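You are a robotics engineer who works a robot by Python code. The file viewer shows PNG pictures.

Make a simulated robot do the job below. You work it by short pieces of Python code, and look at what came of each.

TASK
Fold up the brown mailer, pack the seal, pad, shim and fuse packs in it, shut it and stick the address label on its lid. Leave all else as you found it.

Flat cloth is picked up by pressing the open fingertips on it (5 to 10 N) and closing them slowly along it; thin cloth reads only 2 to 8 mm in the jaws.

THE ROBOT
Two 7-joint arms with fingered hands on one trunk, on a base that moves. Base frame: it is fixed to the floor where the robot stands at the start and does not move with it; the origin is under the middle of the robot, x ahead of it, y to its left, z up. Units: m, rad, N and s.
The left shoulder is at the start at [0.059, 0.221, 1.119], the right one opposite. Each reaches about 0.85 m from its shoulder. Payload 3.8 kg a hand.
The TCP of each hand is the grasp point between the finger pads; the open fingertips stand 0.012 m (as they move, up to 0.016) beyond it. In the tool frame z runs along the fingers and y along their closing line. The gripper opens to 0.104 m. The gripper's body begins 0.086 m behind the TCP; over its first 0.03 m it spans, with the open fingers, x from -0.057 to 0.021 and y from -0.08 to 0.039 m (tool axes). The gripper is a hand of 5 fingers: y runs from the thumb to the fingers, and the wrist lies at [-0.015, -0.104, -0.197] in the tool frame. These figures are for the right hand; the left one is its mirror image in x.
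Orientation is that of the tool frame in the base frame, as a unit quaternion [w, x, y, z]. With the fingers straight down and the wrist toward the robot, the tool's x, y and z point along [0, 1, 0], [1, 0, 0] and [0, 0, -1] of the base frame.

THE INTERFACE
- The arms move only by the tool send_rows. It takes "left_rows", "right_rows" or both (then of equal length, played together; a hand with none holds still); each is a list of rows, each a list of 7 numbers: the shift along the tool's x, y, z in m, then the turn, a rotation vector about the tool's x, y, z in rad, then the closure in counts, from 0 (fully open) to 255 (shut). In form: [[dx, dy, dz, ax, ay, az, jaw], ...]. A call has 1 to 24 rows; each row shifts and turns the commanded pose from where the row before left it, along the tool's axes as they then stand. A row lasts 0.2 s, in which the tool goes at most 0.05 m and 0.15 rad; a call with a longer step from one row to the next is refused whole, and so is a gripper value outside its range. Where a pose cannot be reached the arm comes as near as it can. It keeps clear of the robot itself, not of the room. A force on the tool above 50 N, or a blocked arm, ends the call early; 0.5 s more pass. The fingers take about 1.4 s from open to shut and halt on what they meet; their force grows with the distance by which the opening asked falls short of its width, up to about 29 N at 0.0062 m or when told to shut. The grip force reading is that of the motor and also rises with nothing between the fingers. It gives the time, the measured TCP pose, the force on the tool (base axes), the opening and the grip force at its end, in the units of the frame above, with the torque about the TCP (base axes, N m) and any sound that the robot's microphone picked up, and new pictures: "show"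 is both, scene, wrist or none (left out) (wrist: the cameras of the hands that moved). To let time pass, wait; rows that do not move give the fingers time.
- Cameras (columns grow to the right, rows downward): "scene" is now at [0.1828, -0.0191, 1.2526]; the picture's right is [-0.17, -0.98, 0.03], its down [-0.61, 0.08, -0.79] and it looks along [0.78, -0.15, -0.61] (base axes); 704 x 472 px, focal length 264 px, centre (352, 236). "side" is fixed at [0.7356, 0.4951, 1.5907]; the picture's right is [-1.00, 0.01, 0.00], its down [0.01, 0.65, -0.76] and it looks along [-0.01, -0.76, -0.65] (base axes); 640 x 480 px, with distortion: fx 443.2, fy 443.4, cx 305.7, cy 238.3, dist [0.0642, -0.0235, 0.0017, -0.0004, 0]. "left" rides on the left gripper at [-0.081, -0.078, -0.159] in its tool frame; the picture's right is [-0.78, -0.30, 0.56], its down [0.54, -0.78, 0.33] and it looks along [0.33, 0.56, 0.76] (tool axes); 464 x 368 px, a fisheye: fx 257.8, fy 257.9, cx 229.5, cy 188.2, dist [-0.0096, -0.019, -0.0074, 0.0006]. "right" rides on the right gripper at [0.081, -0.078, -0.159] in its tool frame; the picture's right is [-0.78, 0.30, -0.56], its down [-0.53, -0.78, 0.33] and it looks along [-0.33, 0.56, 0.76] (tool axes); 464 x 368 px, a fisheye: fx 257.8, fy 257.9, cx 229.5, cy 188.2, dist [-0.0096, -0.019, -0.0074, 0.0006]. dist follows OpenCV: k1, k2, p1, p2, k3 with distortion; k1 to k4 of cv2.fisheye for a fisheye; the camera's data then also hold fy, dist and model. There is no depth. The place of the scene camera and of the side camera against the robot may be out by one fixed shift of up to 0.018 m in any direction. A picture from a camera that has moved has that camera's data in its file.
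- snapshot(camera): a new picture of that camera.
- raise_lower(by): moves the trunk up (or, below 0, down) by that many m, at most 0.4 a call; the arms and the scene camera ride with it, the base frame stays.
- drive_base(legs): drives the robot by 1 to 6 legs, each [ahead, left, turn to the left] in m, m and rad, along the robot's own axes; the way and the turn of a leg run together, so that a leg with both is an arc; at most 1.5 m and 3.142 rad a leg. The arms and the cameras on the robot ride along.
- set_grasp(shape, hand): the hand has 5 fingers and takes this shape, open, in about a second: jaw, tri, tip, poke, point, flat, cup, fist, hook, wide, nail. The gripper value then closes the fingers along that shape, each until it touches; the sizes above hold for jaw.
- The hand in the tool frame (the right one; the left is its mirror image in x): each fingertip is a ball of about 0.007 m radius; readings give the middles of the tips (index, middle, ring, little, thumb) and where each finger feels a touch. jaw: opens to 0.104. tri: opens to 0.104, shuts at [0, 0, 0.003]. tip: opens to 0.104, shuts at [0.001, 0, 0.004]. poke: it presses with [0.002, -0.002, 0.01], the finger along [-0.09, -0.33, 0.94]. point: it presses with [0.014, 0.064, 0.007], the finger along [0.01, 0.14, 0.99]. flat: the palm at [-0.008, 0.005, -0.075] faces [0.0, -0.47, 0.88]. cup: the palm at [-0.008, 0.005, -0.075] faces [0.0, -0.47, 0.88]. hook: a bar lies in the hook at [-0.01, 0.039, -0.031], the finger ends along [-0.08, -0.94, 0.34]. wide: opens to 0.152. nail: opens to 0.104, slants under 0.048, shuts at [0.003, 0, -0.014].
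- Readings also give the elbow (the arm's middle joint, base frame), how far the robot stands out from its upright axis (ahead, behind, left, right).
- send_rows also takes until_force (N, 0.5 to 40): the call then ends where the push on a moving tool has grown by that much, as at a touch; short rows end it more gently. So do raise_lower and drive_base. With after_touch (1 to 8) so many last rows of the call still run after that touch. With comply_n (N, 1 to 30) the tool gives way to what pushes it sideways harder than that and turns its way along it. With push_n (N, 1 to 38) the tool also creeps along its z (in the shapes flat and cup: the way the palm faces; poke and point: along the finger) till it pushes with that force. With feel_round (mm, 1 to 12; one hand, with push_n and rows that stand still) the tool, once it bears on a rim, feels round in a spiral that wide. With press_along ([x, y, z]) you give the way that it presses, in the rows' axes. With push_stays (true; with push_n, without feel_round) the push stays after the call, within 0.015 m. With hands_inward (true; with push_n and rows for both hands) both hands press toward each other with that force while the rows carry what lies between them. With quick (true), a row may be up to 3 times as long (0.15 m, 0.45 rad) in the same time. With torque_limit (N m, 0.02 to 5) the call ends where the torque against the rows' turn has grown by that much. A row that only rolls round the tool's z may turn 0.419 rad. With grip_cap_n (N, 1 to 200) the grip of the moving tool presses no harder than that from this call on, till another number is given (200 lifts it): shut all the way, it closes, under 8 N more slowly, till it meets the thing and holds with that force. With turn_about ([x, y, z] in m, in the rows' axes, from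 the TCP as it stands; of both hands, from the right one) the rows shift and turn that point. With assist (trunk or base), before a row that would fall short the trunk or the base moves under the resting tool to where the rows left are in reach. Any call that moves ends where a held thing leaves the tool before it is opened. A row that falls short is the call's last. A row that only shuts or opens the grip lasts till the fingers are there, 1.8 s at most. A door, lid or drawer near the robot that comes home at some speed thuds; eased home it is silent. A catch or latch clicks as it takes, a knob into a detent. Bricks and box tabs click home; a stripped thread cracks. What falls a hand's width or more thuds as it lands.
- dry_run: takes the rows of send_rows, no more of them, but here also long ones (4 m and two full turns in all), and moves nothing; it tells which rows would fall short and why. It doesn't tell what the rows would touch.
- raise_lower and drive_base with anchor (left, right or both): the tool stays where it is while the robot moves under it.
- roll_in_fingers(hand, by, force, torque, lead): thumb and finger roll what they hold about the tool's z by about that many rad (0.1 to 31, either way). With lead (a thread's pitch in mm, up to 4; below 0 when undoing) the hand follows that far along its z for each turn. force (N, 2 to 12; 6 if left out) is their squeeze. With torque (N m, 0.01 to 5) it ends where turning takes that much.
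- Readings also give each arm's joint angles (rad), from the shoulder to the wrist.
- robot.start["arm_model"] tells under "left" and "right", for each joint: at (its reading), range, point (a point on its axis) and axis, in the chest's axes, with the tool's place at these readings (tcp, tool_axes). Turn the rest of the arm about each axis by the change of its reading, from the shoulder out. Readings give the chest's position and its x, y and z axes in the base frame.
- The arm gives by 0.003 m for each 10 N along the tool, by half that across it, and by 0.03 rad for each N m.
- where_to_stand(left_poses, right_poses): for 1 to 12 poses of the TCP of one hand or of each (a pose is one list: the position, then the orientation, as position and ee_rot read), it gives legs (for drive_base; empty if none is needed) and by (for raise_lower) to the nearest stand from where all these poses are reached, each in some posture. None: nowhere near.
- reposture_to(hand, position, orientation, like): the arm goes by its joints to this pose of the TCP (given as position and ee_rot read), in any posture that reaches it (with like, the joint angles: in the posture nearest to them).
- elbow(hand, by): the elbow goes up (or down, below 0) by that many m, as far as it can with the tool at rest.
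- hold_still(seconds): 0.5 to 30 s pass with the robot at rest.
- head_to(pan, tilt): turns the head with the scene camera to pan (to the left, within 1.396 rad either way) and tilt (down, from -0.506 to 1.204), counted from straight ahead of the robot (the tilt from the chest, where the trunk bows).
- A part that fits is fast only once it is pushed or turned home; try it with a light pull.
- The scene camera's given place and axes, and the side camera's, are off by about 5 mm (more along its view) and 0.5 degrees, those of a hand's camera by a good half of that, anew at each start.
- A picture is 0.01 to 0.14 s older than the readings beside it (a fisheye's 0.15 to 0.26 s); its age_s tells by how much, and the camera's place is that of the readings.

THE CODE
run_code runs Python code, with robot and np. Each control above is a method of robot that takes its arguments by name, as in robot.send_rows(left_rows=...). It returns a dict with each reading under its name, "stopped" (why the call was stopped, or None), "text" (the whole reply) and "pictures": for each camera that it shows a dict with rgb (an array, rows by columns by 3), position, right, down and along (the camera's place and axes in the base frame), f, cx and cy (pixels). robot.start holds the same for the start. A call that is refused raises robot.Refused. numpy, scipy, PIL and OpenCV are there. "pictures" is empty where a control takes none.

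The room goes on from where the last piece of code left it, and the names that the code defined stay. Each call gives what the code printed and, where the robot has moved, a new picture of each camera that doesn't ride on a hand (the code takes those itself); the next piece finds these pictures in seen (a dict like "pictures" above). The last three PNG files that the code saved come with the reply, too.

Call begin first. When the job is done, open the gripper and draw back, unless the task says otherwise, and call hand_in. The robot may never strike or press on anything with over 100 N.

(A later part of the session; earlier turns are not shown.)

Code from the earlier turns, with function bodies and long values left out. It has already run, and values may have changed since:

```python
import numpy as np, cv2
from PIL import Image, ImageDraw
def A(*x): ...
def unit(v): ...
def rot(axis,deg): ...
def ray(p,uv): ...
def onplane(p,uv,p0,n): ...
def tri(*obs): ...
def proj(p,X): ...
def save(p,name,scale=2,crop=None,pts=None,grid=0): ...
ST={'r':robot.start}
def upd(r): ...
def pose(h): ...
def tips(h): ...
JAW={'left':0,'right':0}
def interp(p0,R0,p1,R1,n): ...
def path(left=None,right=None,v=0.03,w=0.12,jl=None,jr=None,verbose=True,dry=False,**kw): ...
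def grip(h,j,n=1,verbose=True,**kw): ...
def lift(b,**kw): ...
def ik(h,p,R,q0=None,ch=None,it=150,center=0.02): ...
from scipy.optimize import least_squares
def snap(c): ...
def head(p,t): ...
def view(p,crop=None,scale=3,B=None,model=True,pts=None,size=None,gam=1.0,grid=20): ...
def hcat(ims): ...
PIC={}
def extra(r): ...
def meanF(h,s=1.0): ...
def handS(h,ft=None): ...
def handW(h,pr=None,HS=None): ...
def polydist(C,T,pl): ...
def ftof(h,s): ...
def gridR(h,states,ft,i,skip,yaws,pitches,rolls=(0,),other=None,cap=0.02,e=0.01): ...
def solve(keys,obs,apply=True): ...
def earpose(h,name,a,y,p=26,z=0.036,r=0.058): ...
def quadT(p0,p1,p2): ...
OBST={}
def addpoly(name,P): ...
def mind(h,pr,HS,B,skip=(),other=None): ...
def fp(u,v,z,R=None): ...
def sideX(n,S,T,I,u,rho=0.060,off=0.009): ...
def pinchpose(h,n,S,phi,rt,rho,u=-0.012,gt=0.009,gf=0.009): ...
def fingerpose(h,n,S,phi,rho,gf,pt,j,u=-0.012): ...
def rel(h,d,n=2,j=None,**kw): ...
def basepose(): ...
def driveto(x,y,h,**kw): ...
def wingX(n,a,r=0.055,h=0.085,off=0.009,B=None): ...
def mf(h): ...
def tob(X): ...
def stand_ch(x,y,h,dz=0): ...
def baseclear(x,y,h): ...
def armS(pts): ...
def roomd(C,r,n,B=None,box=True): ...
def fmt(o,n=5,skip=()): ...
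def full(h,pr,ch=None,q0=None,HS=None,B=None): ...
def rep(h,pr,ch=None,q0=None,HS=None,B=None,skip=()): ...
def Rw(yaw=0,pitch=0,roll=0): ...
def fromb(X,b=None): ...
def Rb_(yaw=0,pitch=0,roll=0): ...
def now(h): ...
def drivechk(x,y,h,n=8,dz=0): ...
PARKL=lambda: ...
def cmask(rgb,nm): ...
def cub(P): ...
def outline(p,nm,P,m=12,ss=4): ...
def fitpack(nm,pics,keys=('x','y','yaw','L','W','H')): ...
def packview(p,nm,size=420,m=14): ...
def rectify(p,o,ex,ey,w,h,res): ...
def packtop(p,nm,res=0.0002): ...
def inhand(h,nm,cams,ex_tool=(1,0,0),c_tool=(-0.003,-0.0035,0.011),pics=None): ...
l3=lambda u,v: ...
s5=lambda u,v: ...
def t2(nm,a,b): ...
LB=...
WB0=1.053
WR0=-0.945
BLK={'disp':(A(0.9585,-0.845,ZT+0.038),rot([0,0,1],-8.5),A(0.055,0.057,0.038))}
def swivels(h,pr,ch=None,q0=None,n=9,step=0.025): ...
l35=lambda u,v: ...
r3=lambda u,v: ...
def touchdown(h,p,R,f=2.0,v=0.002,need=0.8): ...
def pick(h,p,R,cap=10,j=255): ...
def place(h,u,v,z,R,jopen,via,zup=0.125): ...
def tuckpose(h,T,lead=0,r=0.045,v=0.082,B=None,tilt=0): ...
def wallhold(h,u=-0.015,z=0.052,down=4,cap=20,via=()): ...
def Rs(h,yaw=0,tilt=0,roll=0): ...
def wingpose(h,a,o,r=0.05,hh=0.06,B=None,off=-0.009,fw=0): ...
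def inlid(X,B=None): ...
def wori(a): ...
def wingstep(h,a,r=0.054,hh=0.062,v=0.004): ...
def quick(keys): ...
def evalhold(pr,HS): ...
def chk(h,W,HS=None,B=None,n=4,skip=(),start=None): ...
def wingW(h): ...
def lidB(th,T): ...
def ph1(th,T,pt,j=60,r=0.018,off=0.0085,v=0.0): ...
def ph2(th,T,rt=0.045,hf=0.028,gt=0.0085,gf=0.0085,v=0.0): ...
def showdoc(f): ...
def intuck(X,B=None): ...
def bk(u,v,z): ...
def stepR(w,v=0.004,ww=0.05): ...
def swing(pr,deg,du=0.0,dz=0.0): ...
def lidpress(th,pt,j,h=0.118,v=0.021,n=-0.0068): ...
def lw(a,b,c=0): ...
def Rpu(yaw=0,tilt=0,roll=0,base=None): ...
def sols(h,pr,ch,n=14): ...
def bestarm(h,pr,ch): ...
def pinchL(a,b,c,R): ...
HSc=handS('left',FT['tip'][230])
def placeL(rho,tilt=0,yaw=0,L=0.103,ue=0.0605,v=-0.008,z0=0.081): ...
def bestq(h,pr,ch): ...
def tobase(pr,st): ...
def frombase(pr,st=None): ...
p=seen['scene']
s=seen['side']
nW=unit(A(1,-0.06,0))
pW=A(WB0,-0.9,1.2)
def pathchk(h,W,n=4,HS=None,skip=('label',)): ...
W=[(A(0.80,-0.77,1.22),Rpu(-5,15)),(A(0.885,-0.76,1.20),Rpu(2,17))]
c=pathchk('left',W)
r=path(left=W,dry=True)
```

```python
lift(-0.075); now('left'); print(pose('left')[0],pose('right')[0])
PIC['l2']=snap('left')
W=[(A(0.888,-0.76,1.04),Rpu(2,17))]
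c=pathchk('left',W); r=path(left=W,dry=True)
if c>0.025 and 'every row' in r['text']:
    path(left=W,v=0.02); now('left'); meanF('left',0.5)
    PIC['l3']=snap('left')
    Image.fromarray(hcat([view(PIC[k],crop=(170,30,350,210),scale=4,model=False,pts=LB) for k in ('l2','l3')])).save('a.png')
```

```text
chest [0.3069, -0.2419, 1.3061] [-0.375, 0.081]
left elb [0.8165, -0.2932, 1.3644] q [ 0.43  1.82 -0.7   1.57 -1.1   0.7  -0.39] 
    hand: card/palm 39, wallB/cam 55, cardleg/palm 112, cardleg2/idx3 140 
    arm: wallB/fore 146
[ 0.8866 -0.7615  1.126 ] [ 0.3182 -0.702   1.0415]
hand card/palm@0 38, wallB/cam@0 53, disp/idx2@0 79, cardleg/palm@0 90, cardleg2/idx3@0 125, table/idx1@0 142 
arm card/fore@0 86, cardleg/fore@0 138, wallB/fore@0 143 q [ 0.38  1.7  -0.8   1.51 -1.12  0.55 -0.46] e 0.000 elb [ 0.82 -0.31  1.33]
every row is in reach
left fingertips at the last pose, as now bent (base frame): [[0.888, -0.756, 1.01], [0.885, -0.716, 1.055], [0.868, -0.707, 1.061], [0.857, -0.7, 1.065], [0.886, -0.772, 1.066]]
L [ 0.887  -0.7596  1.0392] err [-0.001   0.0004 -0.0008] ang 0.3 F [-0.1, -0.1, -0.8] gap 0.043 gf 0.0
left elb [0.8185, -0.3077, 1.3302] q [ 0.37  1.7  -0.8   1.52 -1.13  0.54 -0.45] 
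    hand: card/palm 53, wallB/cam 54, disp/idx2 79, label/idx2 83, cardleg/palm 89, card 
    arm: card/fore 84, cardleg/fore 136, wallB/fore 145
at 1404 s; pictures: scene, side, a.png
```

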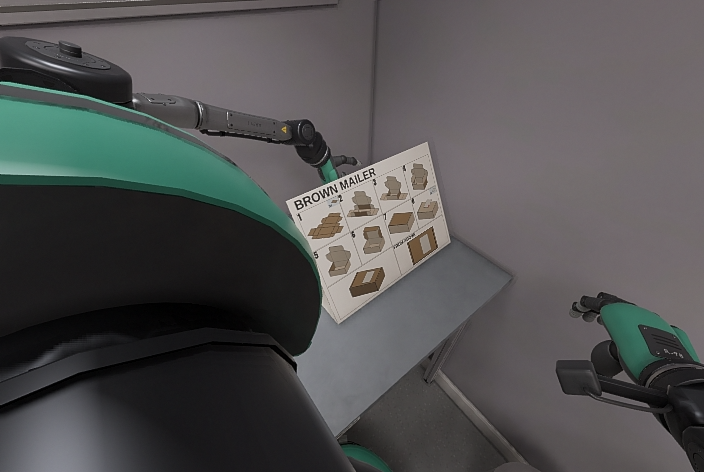

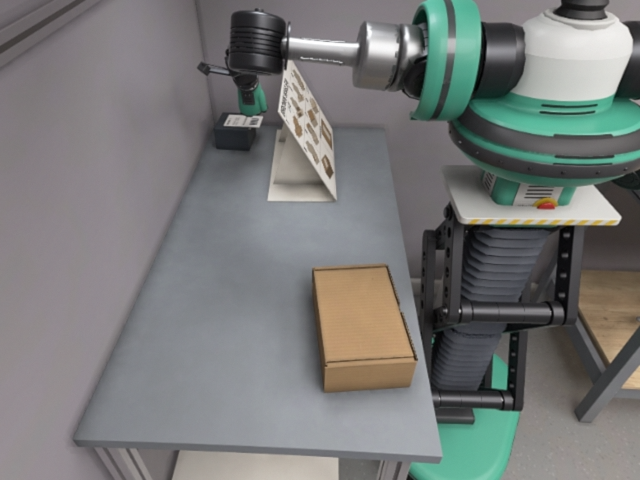

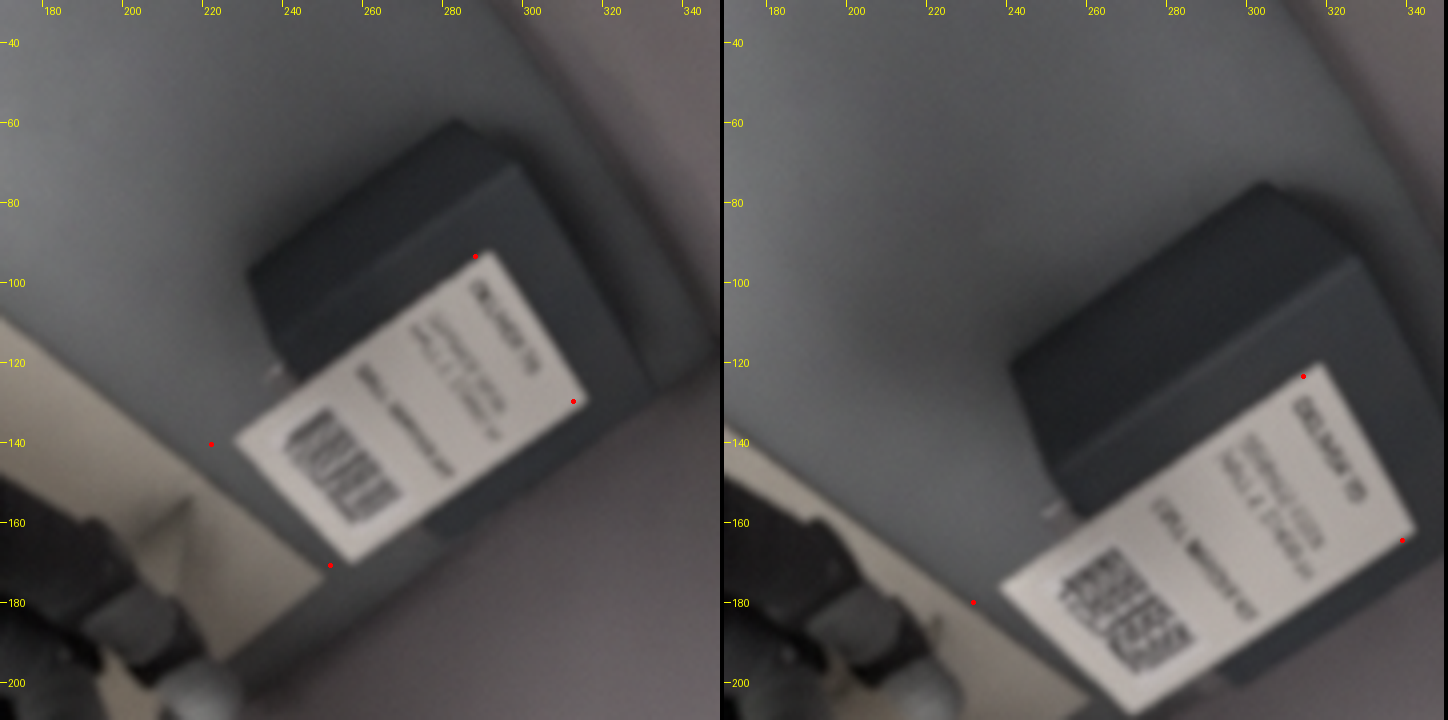

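```python
def labelcorners(p,X,ss=4,dbg=False):
    """refine the four edges of the bright label round the guess X (4x3); returns pixel corners"""
    g=cv2.GaussianBlur(p['rgb'].astype(np.float32).mean(2),(0,0),0.6); X=A(X); cen=X.mean(0); planes=[]
    from scipy.ndimage import map_coordinates
    for i in range(4):
        a,b=X[i],X[(i+1)%4]; rays=[]
        for t in np.linspace(0.12,0.88,15):
            P=a+(b-a)*t; uv=proj(p,[P,P+(b-a)*0.01,cen]); d=unit(uv[1]-uv[0]); n=A(-d[1],d[0]); n=n*np.sign(n@(uv[0]-uv[2]))
            s=np.arange(-9,9,0.1); pts=uv[0]+s[:,None]*n; v=map_coordinates(g,[pts[:,1],pts[:,0]],order=1); dv=np.gradient(cv2.GaussianBlur(v[None],(0,0),6)[0])
            k=np.where(dv<0.75*dv.min())[0]; k=k[k>k.max()-25]; k=k[np.argmin(dv[k])]; rays.append(ray(p,pts[k])[1])
        Rr=A(rays); w=np.ones(len(Rr))
        for it in range(6):
            nn=np.linalg.svd(Rr*w[:,None])[2][-1]; e=np.abs(Rr@nn)*p['f']; w=1/np.sqrt(1+(e/0.4)**2)
        planes.append(nn)
    out=[]
    for i in range(4):
        d=unit(np.cross(planes[i-1],planes[i])); d*=np.sign(d@(X[i]-p['position'])); out.append(proj(p,[A(p['position'])+d*0.3])[0])
    return A(out)
for k,X in (('l4',A(0.888,-0.72,0.99)),('l5',A(0.90,-0.79,1.0))):
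    W=[(X,Rpu(2,17))]; c=pathchk('left',W); r=path(left=W,dry=True)
    if c>0.025 and 'every row' in r['text']:
        path(left=W,v=0.015); meanF('left',0.5); PIC[k]=snap('left')
now('left')
G=LB+A(0.006,0,0); KS=['l1','l2','l3','l4','l5']
for it in range(2):
    C={k:labelcorners(PIC[k],G) for k in KS}
    T_=[tri(*[(PIC[k],C[k][i]) for k in KS]) for i in range(4)]; G=A([t[0] for t in T_])
for t in T_: print(t)
print([np.linalg.norm(G[i]-G[i-1]).round(4) for i in range(4)])
Image.fromarray(hcat([view(PIC[k],crop=(190,70,410,290),scale=3.4,model=False,pts=G) for k in ('l4','l5')])).save('a.png')
```

```text
hand card/wrist@0 40, cardleg/palm@0 54, wallB/cam@0 54, disp/idx3@0 68, table/idx1@0 92, cardfoot/idx2@0 102 
arm card/fore@0 61, cardleg/fore@0 108, wallB/fore@0 145 q [ 0.37  1.74 -1.    1.56 -0.9   0.37 -0.66] e 0.000 elb [ 0.82 -0.3   1.34]
every row is in reach
left fingertips at the last pose, as now bent (base frame): [[0.889, -0.716, 0.961], [0.886, -0.676, 1.006], [0.87, -0.667, 1.012], [0.858, -0.66, 1.016], [0.887, -0.732, 1.016]]
L [ 0.8889 -0.7192  0.9896] err [ 0.0009  0.0008 -0.0004] ang 0.4 F [-0.2, 0.1, 0.4] gap 0.043 gf 0.1
hand disp/idx2@0 29, wallB/cam@0 39, card/wrist@0 45, cardleg/palm@0 68, table/idx1@0 94, cardfoot/idx2@0 106 
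arm card/fore@0 65, cardleg/fore@0 111, wallB/fore@0 130 q [ 0.44  1.47 -0.77  1.29 -1.27  0.64 -0.5 ] e 0.000 elb [ 0.81 -0.33  1.27]
every row is in reach
left fingertips at the last pose, as now bent (base frame): [[0.9, -0.787, 0.971], [0.896, -0.747, 1.017], [0.88, -0.738, 1.022], [0.869, -0.731, 1.026], [0.898, -0.803, 1.027]]
L [ 0.9024 -0.7916  0.9978] err [ 0.0024 -0.0016 -0.0022] ang 0.2 F [0.3, 0.9, 0.8] gap 0.043 gf 0.0
left elb [0.8116, -0.3332, 1.2687] q [ 0.46  1.46 -0.78  1.28 -1.27  0.64 -0.5 ] 
    hand: disp/idx2 26, label/idx2 33, wallB/cam 37, card/wrist 57, table/idx1 100, card 
    arm: card/fore 70, cardleg/fore 121, wallB/fore 128
(array([ 0.8726, -0.8791,  0.9256]), [0.0018, 0.0015, 0.002, 0.0008, 0.0034])
(array([ 0.8804, -0.8073,  0.9178]), [0.0011, 0.0019, 0.0016, 0.0022, 0.0049])
(array([ 0.9969, -0.8162,  0.9229]), [0.001, 0.0007, 0.0012, 0.0007, 0.0009])
(array([ 0.9884, -0.8949,  0.9227]), [0.001, 0.001, 0.0014, 0.0006, 0.001])
[np.float64(0.117), np.float64(0.0726), np.float64(0.117), np.float64(0.0791)]
at 1408 s; pictures: scene, side, a.png
```

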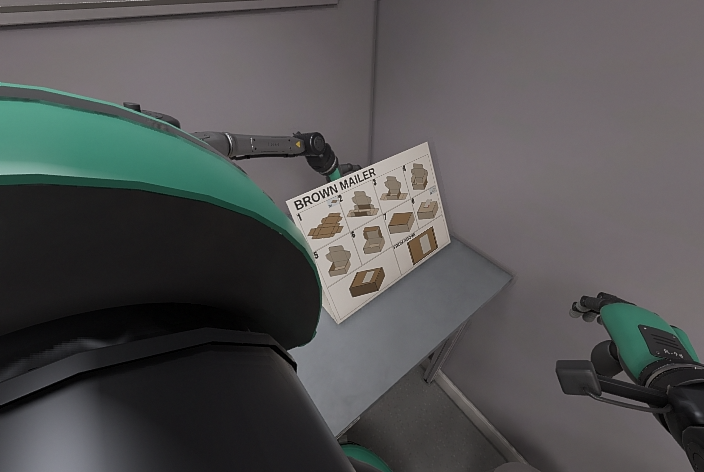

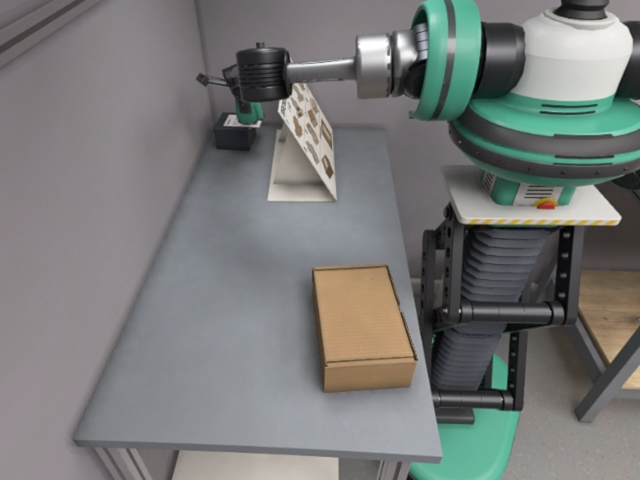

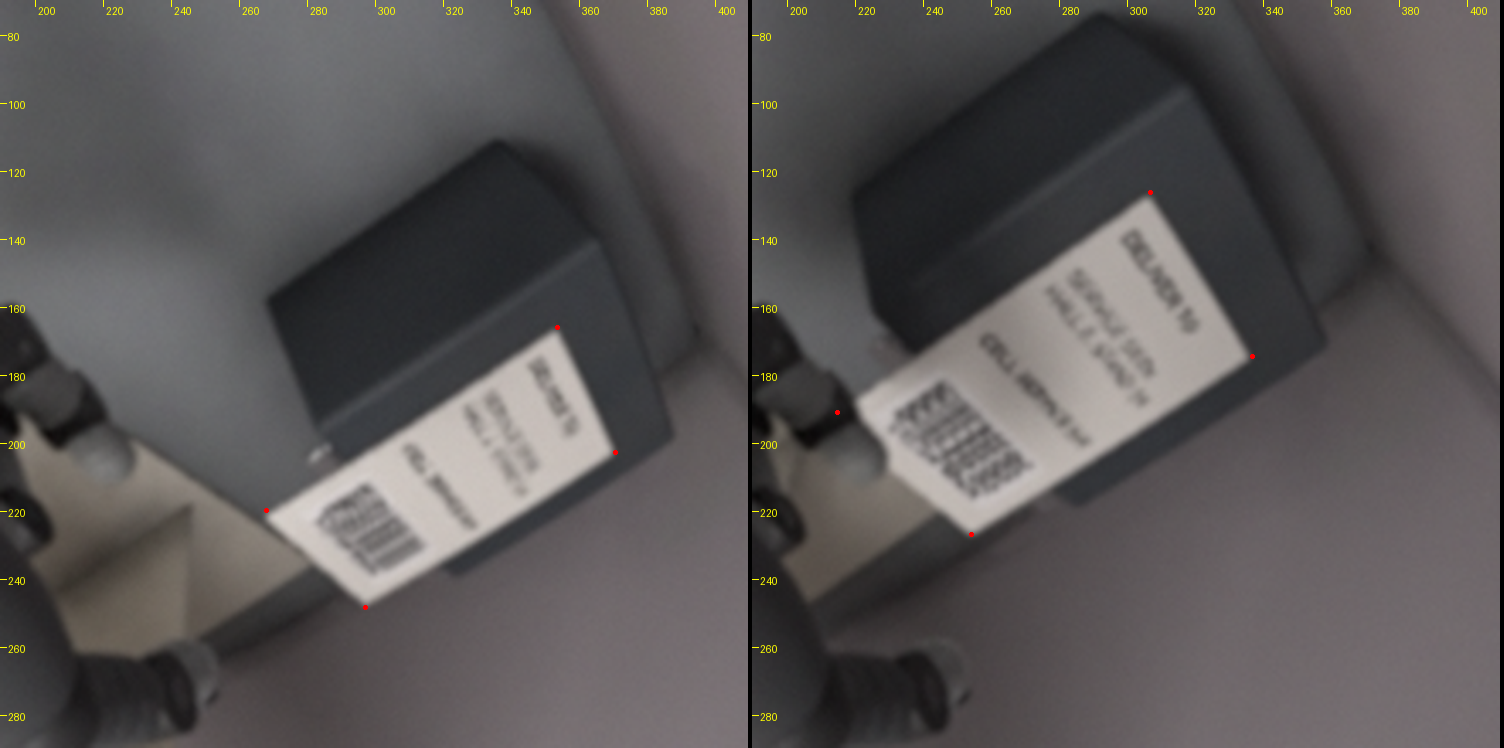

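```python
def rectX(x):
    Rr=rot([0,0,1],x[3]); return A([A(x[0],x[1],x[2])+Rr@A(a,b,0) for a,b in ((0,-x[5]/2),(0,x[5]/2),(x[4],x[5]/2),(x[4],-x[5]/2))])
def rs(x): 
    X=rectX(x); return np.concatenate([(proj(PIC[k],X)-C[k])[(slice(0,4) if k!='l5' else slice(2,4))].ravel() for k in KS])
s=least_squares(rs,A(0.878,-0.84,0.926,-8,0.116,0.075)); print(s.x.round(4),np.sqrt((s.fun**2).mean()))
for i in (0,1): print(tri(*[(PIC[k],C[k][i]) for k in KS[:4]]))
LB=rectX(s.x); LYAW=s.x[3]; RL=rot([0,0,1],LYAW); LE=(LB[0]+LB[1])/2; LL,LW_=s.x[4:6]
def tolab(X): return (A(X)-LE)@RL
# dispenser top front-left corner and peel bar's end
u4=lambda x,y:(190+x/3.4-0.5,70+y/3.4-0.5); u5=lambda x,y:(190+(x-752)/3.4-0.5,70+y/3.4-0.5); u3=lambda x,y:(170+(x-724)/4-0.5,30+y/4-0.5); u2=lambda x,y:(170+x/4-0.5,30+y/4-0.5)
for nm,obs in (('bar',[('l2',u2(274,373)),('l3',u3(1050,513)),('l4',u4(318,455)),('l5',u5(878,346))]),('topFL',[('l2',u2(277,342)),('l3',u3(1053,478)),('l4',u4(318,428)),('l5',u5(875,312))]),('botFL',[('l2',u2(248,270)),('l3',u3(1010,368)),('l4',u4(268,300)),('l5',u5(851,194))]),('topBL',[('l2',u2(517,165)),('l3',u3(1358,257)),('l4',u4(599,238)),('l5',u5(1190,86))])):
    X,e=tri(*[(PIC[k],uv) for k,uv in obs]); print(nm,X.round(4),tolab(X).round(4),e)
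p=PIC['l4']; Image.fromarray(hcat([view(PIC[k],crop=c,scale=9,model=False,gam=0.6) for k,c in (('l4',(250,170,330,250)),('l5',(200,140,280,220)))])).save('a.png')
```

```text
[ 0.8766 -0.8428  0.9226 -6.2915  0.1166  0.0787] 0.5145362494328527
(array([ 0.8721, -0.882 ,  0.9224]), [0.0011, 0.0014, 0.0012, 0.0008])
(array([ 0.8809, -0.8043,  0.9222]), [0.0009, 0.0011, 0.0011, 0.0004])
bar [ 0.9098 -0.7965  0.9216] [ 0.0279  0.0497 -0.0011] [0.0005, 0.0007, 0.0005, 0.0006]
topFL [ 0.9178 -0.7884  0.9204] [ 0.0349  0.0586 -0.0022] [0.0013, 0.0007, 0.0007, 0.001]
botFL [ 0.9185 -0.7862  0.8511] [ 0.0355  0.0608 -0.0715] [0.001, 0.0001, 0.0002, 0.0008]
topBL [ 1.0249 -0.8001  0.9191] [ 0.1427  0.0587 -0.0035] [0.0006, 0.0011, 0.0003, 0.0004]
at 1408 s; pictures: a.png
```

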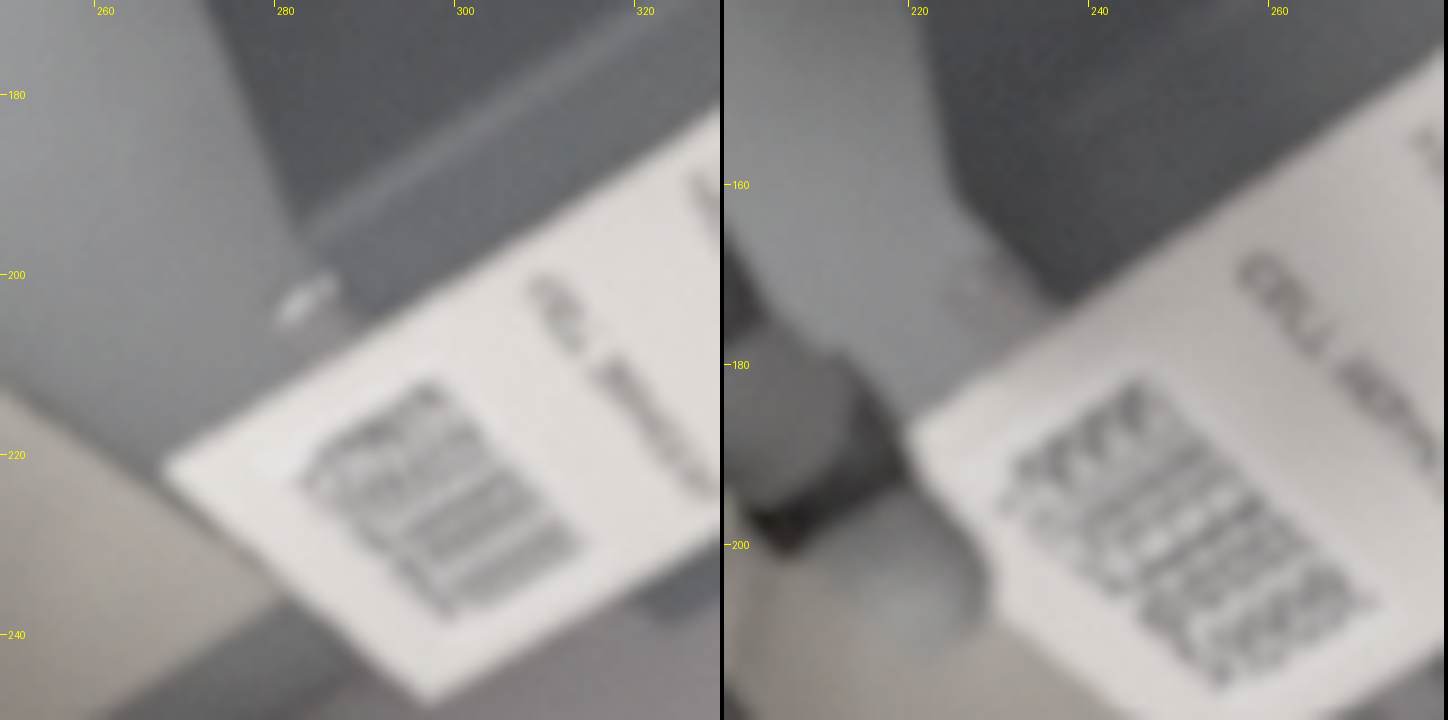

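```python
BLK['disp']=(lw(0.089,0,-0.037),RL,A(0.054,0.059,0.036)); BLK['bar']=(lw(0.030,0,-0.003),RL,A(0.005,0.05,0.003))
addpoly('label',LB)
Rg=Rpu(1,15)
W=[pinchL(0.010,0.075,0.055,Rg),pinchL(0.010,0.075,0.0,Rg)]
c=pathchk('left',W,skip=()); 
print('final:',fmt(roomd(*handW('left',pinchL(0.012,0.02,0,Rg))),5))
Cc,rr,nn=handW('left',pinchL(0.012,0.02,0,Rg),HSc); d=polydist(Cc,*OBST['label'])-rr+0.0015
print({n:int(1000*d[np.array(nn)==n].min()) for n in ('idx2','idx3','mid1','mid2','mid3','ring2','ring3','thumb2','thumb3')})
r=path(left=W,dry=True)
if c>0.01 and 'every row' in r['text']:
    path(left=W[:1],v=0.015,verbose=False); now('left'); path(left=W[1:],v=0.008); print(meanF('left',0.5)); now('left')
    PIC['l6']=snap('left'); PIC['side']=snap('side')
    Image.fromarray(hcat([view(PIC['l6'],crop=(150,110,410,330),scale=3.4,model=False,pts=np.vstack([LB,tips('left')[[0,4]]])),view(PIC['side'],crop=(190,40,330,170),scale=5.7,model=False)])).save('a.png')
```

```text
hand table/idx1@1 24, disp/idx3@1 26, bar/idx3@1 27, label/thumb3@1 32, card/wrist@1 38, wallB/cam@0 40, card 
arm card/fore@1 32, cardleg/fore@1 82, wallB/fore@0 131 q [ 0.33  1.42 -0.85  1.26 -1.1   0.41 -0.66] e 0.000 elb [ 0.81 -0.33  1.25]
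final: label/mid2 5, disp/idx2 11, bar/mid2 13, table/idx1 24, card/wrist 46, wallB/cam 49, cardfoot/lit1 50, cardleg2/ring1 73, cardleg/
{'idx2': 13, 'idx3': 2, 'mid1': 21, 'mid2': 6, 'mid3': 7, 'ring2': 15, 'ring3': 19, 'thumb2': 19, 'thumb3': 4}
every row is in reach
left fingertips at the last pose, as now bent (base frame): [[0.893, -0.762, 0.897], [0.889, -0.72, 0.942], [0.872, -0.712, 0.947], [0.861, -0.705, 0.95], [0.891, -0.776, 0.954]]
left elb [0.8176, -0.3179, 1.2877] q [ 0.36  1.56 -0.84  1.4  -1.14  0.46 -0.51] 
    hand: card/wrist 38, bar/idx3 39, disp/idx3 40, label/idx3 43, wallB/cam 50, table/i 
    arm: card/fore 55, cardleg/fore 101, wallB/fore 142
L [ 0.8944 -0.7656  0.9219] err [-0.0007 -0.0001 -0.0018] ang 0.3 F [0.3, -0.3, -0.2] gap 0.043 gf 0.0
(array([-0.04,  0.36, -0.04]), None)
left elb [0.8096, -0.3348, 1.2473] q [ 0.33  1.41 -0.84  1.26 -1.12  0.42 -0.64] 
    hand: table/idx1 23, disp/idx3 26, bar/thumb3 28, label/thumb3 30, card/wrist 48, wa 
    arm: card/fore 32, cardleg/fore 81, wallB/fore 140
at 1412 s; pictures: scene, side, a.png
```

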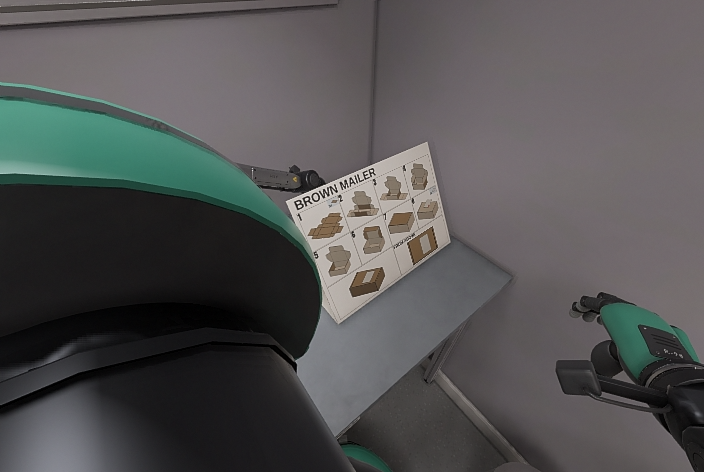

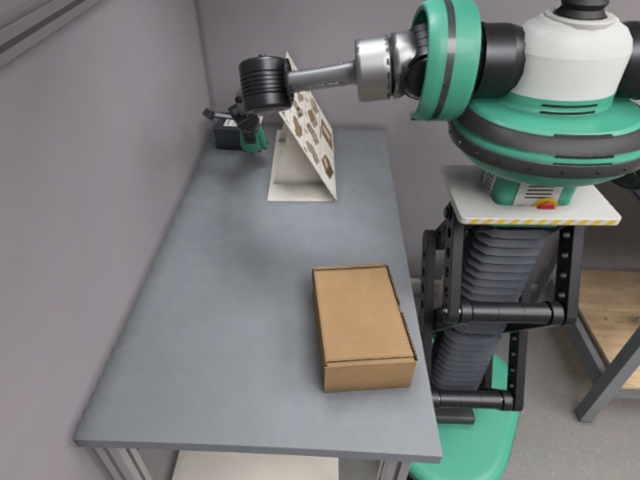

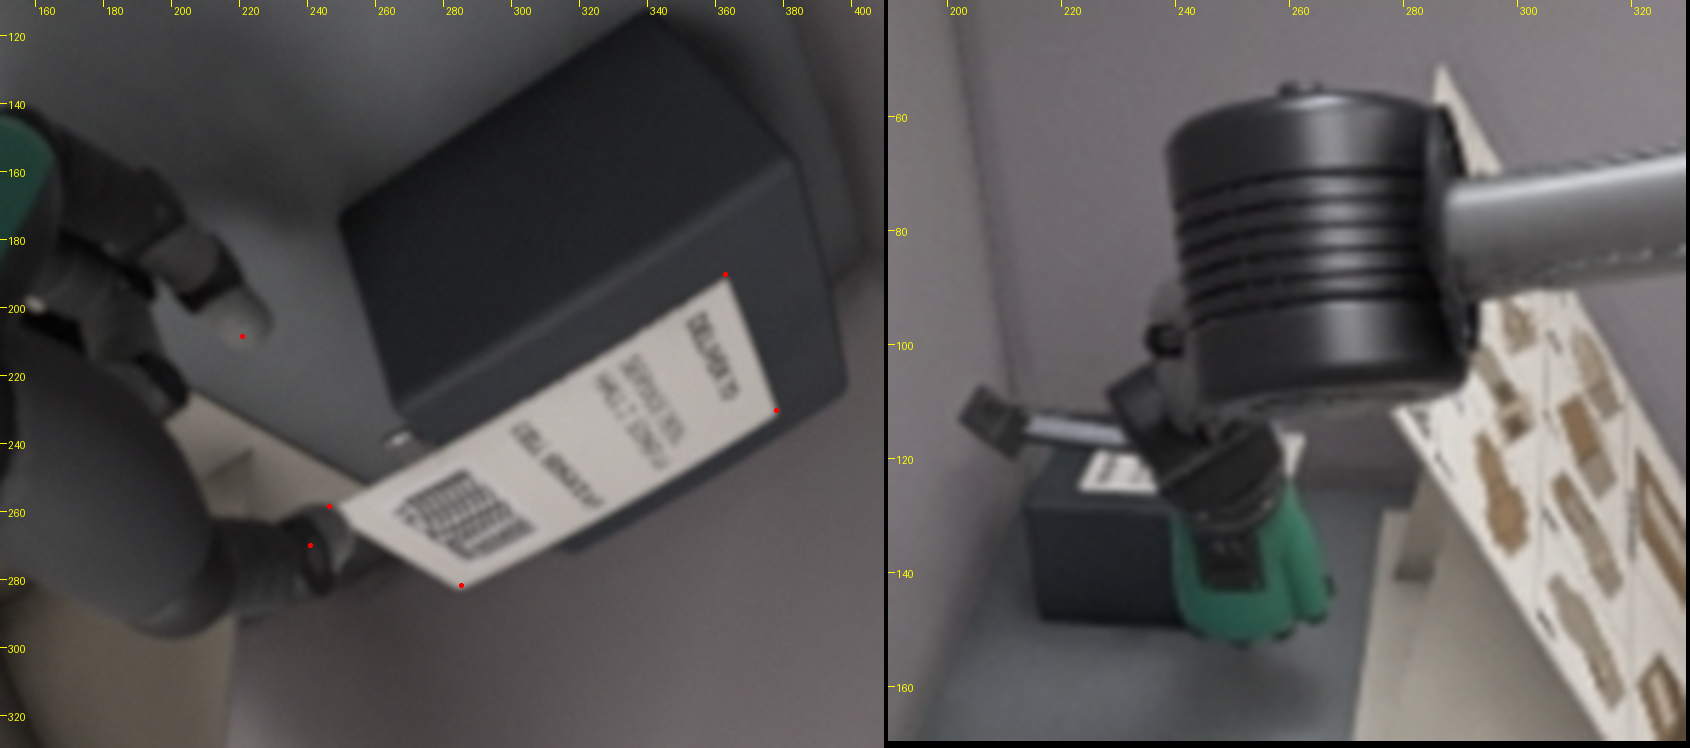

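```python
W=[pinchL(0.013,0.02,0.0,Rg)]
c=pathchk('left',W,skip=('label',)); r=path(left=W,dry=True)
if c>0.007 and 'every row' in r['text']:
    r=path(left=W,v=0.004,until_force=3); print(meanF('left',0.5)); now('left')
    print([tolab(t).round(4) for t in tips('left')[[0,4]]])
    PIC['l7']=snap('left')
    Image.fromarray(hcat([view(PIC['l7'],crop=(130,110,390,330),scale=4.4,model=False,pts=np.vstack([LB,tips('left')[[0,4]]]),gam=0.8)])).save('a.png')
```

```text
hand disp/idx2@0 10, bar/mid2@0 12, table/idx1@0 23, card/wrist@0 47, wallB/cam@0 48, cardfoot/lit1@0 50, car 
arm card/fore@0 11, cardleg/fore@0 66, wallB/fore@0 139 q [ 0.54  1.21 -0.84  1.04 -1.32  0.57 -0.61] e 0.000 elb [ 0.79 -0.37  1.21]
every row is in reach
left fingertips at the last pose, as now bent (base frame): [[0.893, -0.817, 0.896], [0.889, -0.775, 0.94], [0.872, -0.766, 0.945], [0.861, -0.759, 0.949], [0.892, -0.83, 0.953]]
L [ 0.8918 -0.8202  0.9233] err [-0.0003  0.0003 -0.0004] ang 0.3 F [0.2, -0.6, -0.9] gap 0.043 gf 0.0
(array([-0.19, -0.09,  0.13]), None)
left elb [0.7892, -0.3703, 1.2094] q [ 0.54  1.21 -0.84  1.04 -1.31  0.56 -0.61] 
    hand: label/mid2 5, disp/idx2 10, bar/mid2 13, table/idx1 23, card/wrist 47, wallB/c 
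    arm: card/fore 11, cardleg/fore 66, wallB/fore 139
[array([ 0.0126,  0.0274, -0.0263]), array([0.0127, 0.015 , 0.0288])]
at 1415 s; pictures: scene, side, a.png
```

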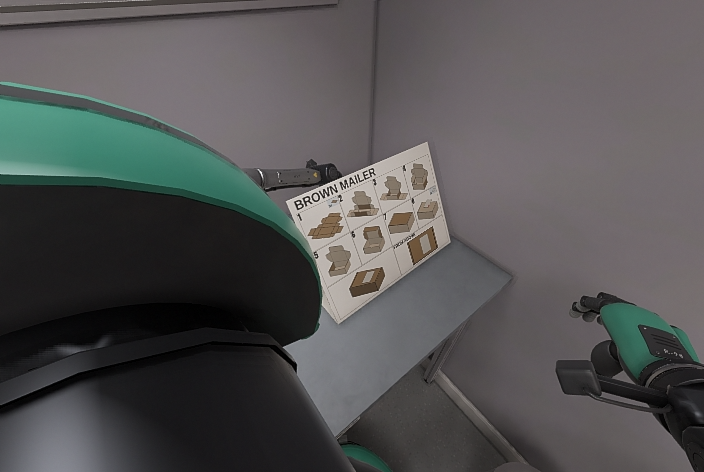

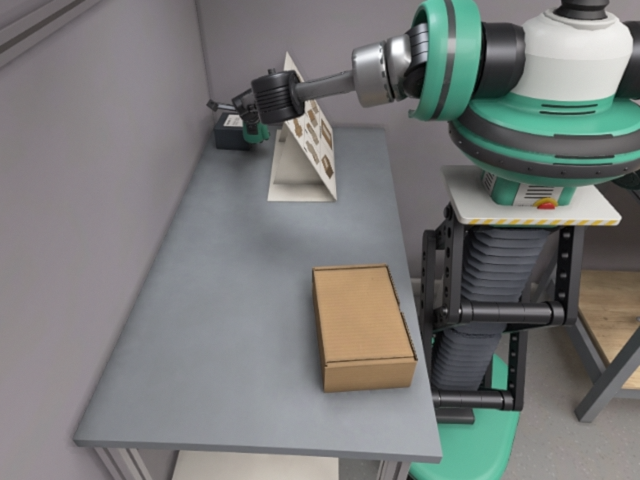

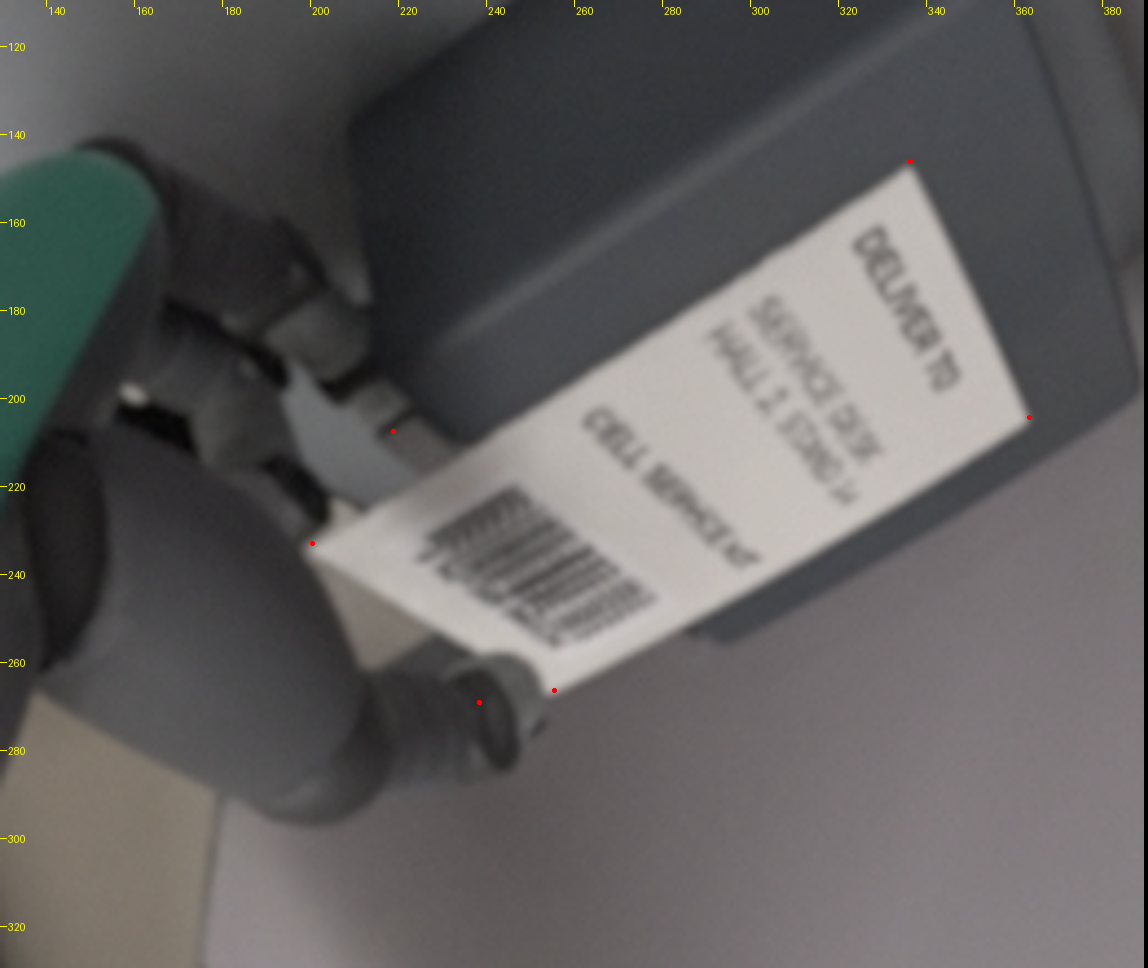

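```python
r=upd(robot.elbow(hand='left',by=0.045)); extra(r); now('left'); print([tolab(t).round(4) for t in tips('left')[[0,4]]])
ims=[]
for j in (215,236):
    r=grip('left',j,n=4,verbose=False,grip_cap_n=8); print(j,r['left_finger_gap'],r['left_gripper_force'],r.get('left_touch'),mf('left').round(1),[tolab(t).round(4) for t in tips('left')[[0,4]]])
    PIC['l8']=snap('left'); ims.append(view(PIC['l8'],crop=(150,130,380,300),scale=3.4,model=False,pts=np.vstack([LB,tips('left')[[0,4]]]),gam=0.8))
Image.fromarray(hcat(ims)).save('a.png')
```

```text
left elb [0.7955, -0.3924, 1.2518] q [ 1.1   1.27 -1.69  1.04 -0.83  0.41 -0.79] 
    hand: label/mid2 6, disp/idx2 10, bar/mid2 13, table/idx1 24, card/wrist 47, wallB/c 
    arm: card/fore 23, cardleg/fore 71, wallB/fore 139
[array([ 0.0127,  0.0276, -0.0263]), array([0.0129, 0.015 , 0.0287])]
215 0.0164 0.0 None [-0.1  0.3 -0. ] [array([ 0.0129,  0.0252, -0.0147]), array([0.0126, 0.0176, 0.0161])]
236 0.0077 0.1 None [ 0.1 -0.   0.1] [array([ 0.0139,  0.0235, -0.0106]), array([0.012 , 0.0184, 0.0102])]
at 1420 s; pictures: scene, side, a.png
```

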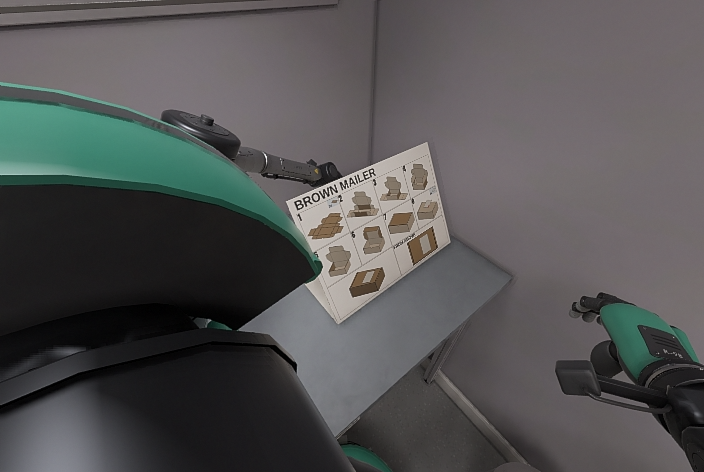

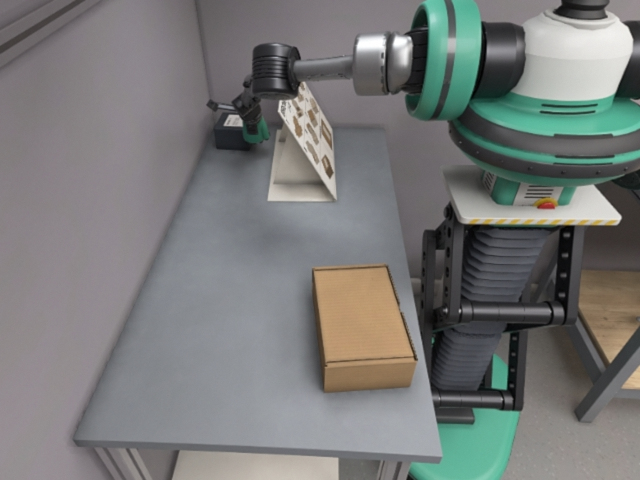

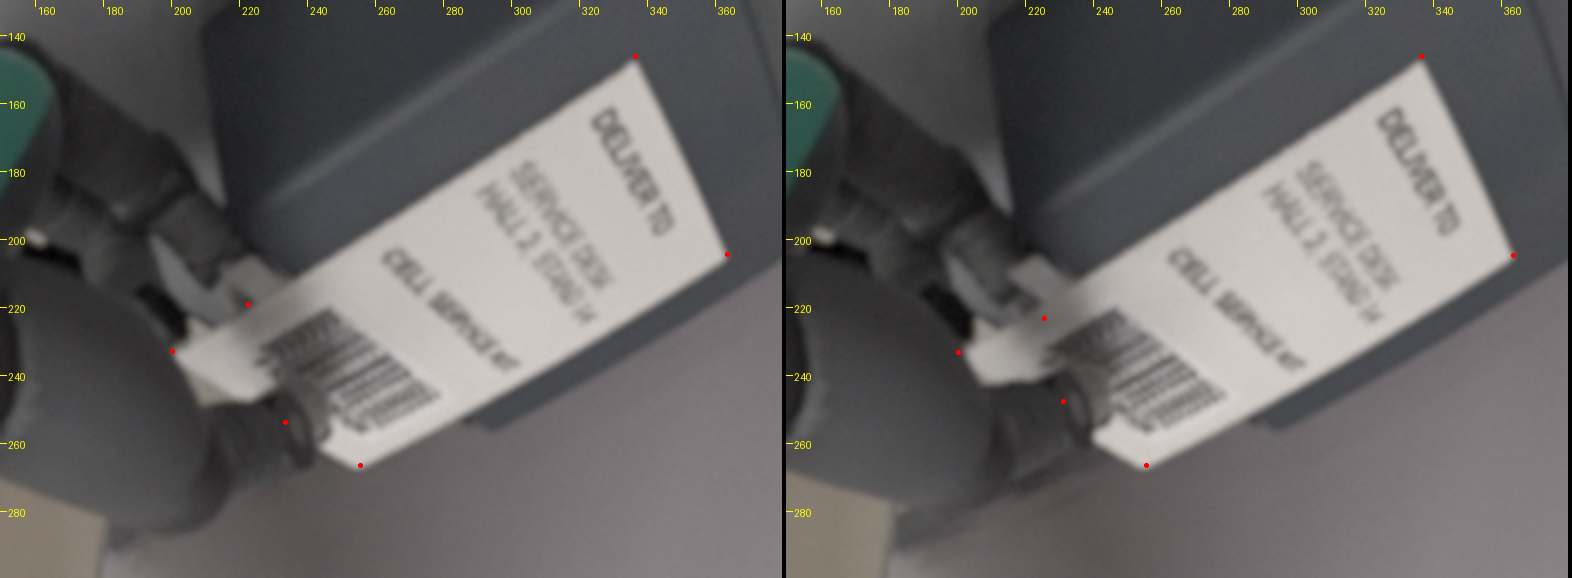

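```python
r=grip('left',255,n=6,verbose=False,grip_cap_n=8); print(r['left_finger_gap'],r['left_gripper_force'],r.get('left_touch'),mf('left').round(1),[tolab(t).round(4) for t in tips('left')[[0,4]]], r['left_fingertips']); extra(r)
PIC['l9']=snap('left'); Image.fromarray(view(PIC['l9'],crop=(150,130,380,300),scale=5,model=False,pts=np.vstack([LB,tips('left')[[0,4]]]),gam=0.8)).save('a.png')
```

```text
0.0029 7.4 [[-0.0015, -0.0007, 0.0019], None, None, None, [0.0008, -0.0022, 0.0041]] [-0.  -0.9  1.5] [array([ 0.0147,  0.0214, -0.003 ]), array([0.0131, 0.02  , 0.008 ])] [[-0.0021, 0.0034, 0.0035], [0.0075, -0.0036, -0.0561], [0.025, -0.0062, -0.064], [0.0369, -0.0061, -0.0693], [-0.0005, -0.0076, 0.0021]]
  >> left_mean force: [0.06, -0.89, 1.48]
  >> left_touch: [[-0.0015, -0.0007, 0.0019], -, -, -, [0.0008, -0.0022, 0.0041]]
  >> right_mean force: [0.26, -0.19, 0.1]
at 1422 s; pictures: scene, side, a.png
```

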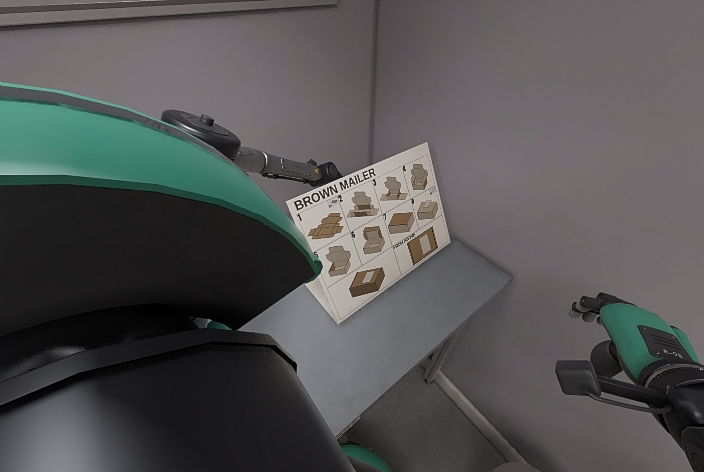

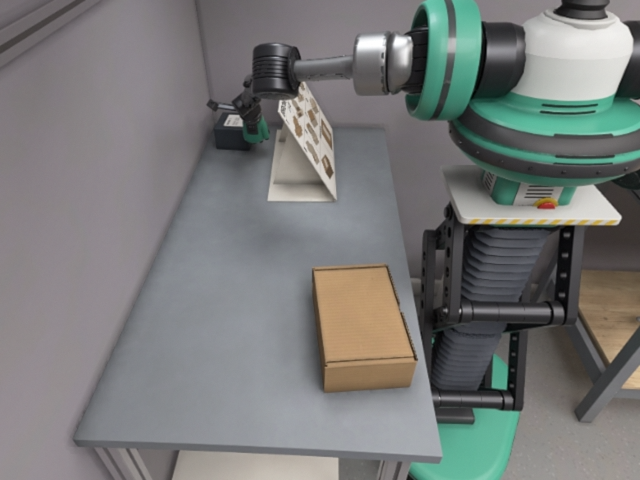

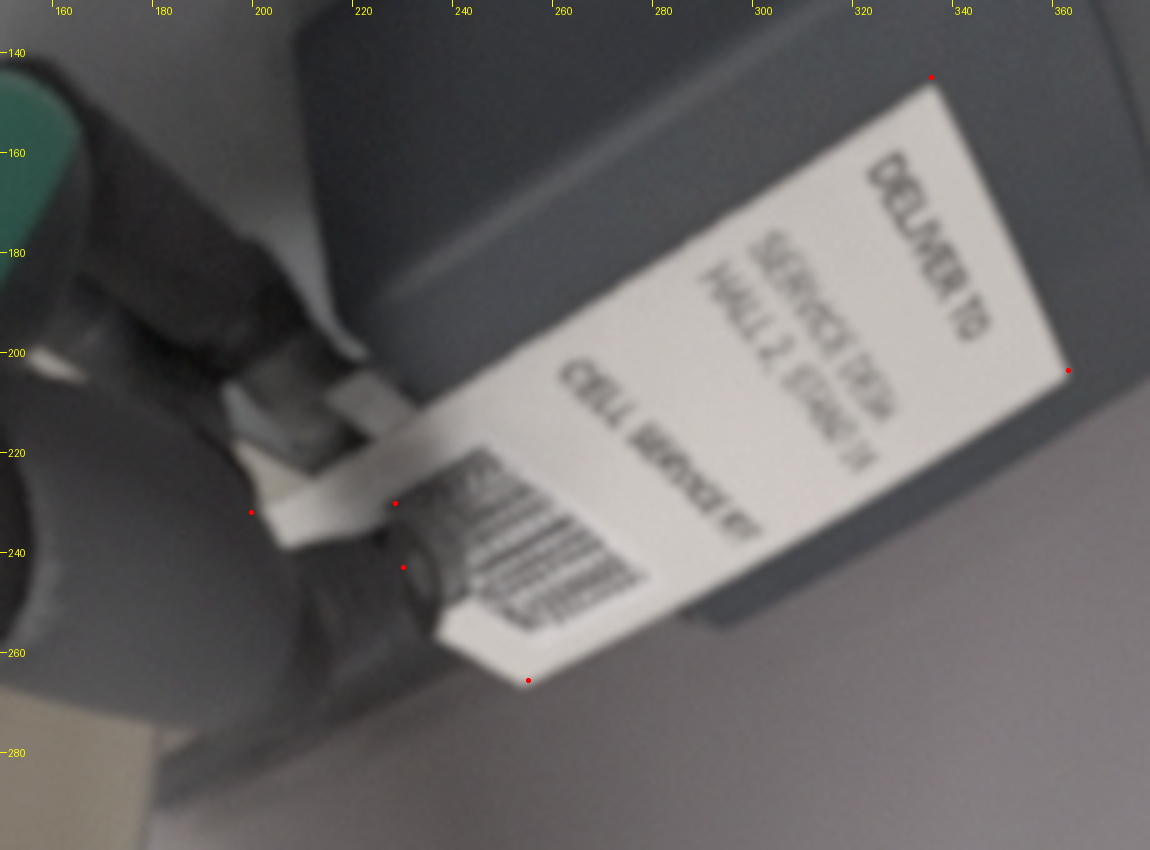

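```python
def relw(h,d,n=2,**kw):
    R=pose(h)[1]; t=R.T@A(d)/n
    r=upd(robot.send_rows(**{h+'_rows':[[float(x) for x in t]+[0,0,0,int(JAW[h])]]*n+[[0,0,0,0,0,0,int(JAW[h])]]*3},**kw))
    print('tcp',tolab(pose(h)[0]).round(4),'F',(A(r.get(h+'_mean force',r[h+'_contact_force']))@RL).round(1),'gap',r[h+'_finger_gap'],'gf',r[h+'_gripper_force'],[i for i,x in enumerate(r.get(h+'_touch') or []) if x],r['stopped'],[l for l in r['text'].split('\n') if 'heard' in l])
    return r
for i in range(3):
    r=relw('left',RL@A(0,0,0.002))
    if np.linalg.norm(mf('left'))>3.5: break
PIC['l9']=snap('left'); Image.fromarray(view(PIC['l9'],crop=(150,130,380,300),scale=5,model=False,pts=np.vstack([LB,tips('left')[[0,4]]]),gam=0.8)).save('a.png')
```

```text
tcp [0.0144 0.0266 0.0039] F [-0.1 -0.3 -0.2] gap 0.003 gf 8.2 [0, 4] None []
tcp [0.0125 0.0238 0.0045] F [ 0.3 -0.1  0.1] gap 0.003 gf 7.8 [0, 4] None []
tcp [0.0126 0.0242 0.0079] F [-1.2 -0.  -0.8] gap 0.0009 gf 2.9 [0, 4] None []
at 1425 s; pictures: scene, side, a.png
```

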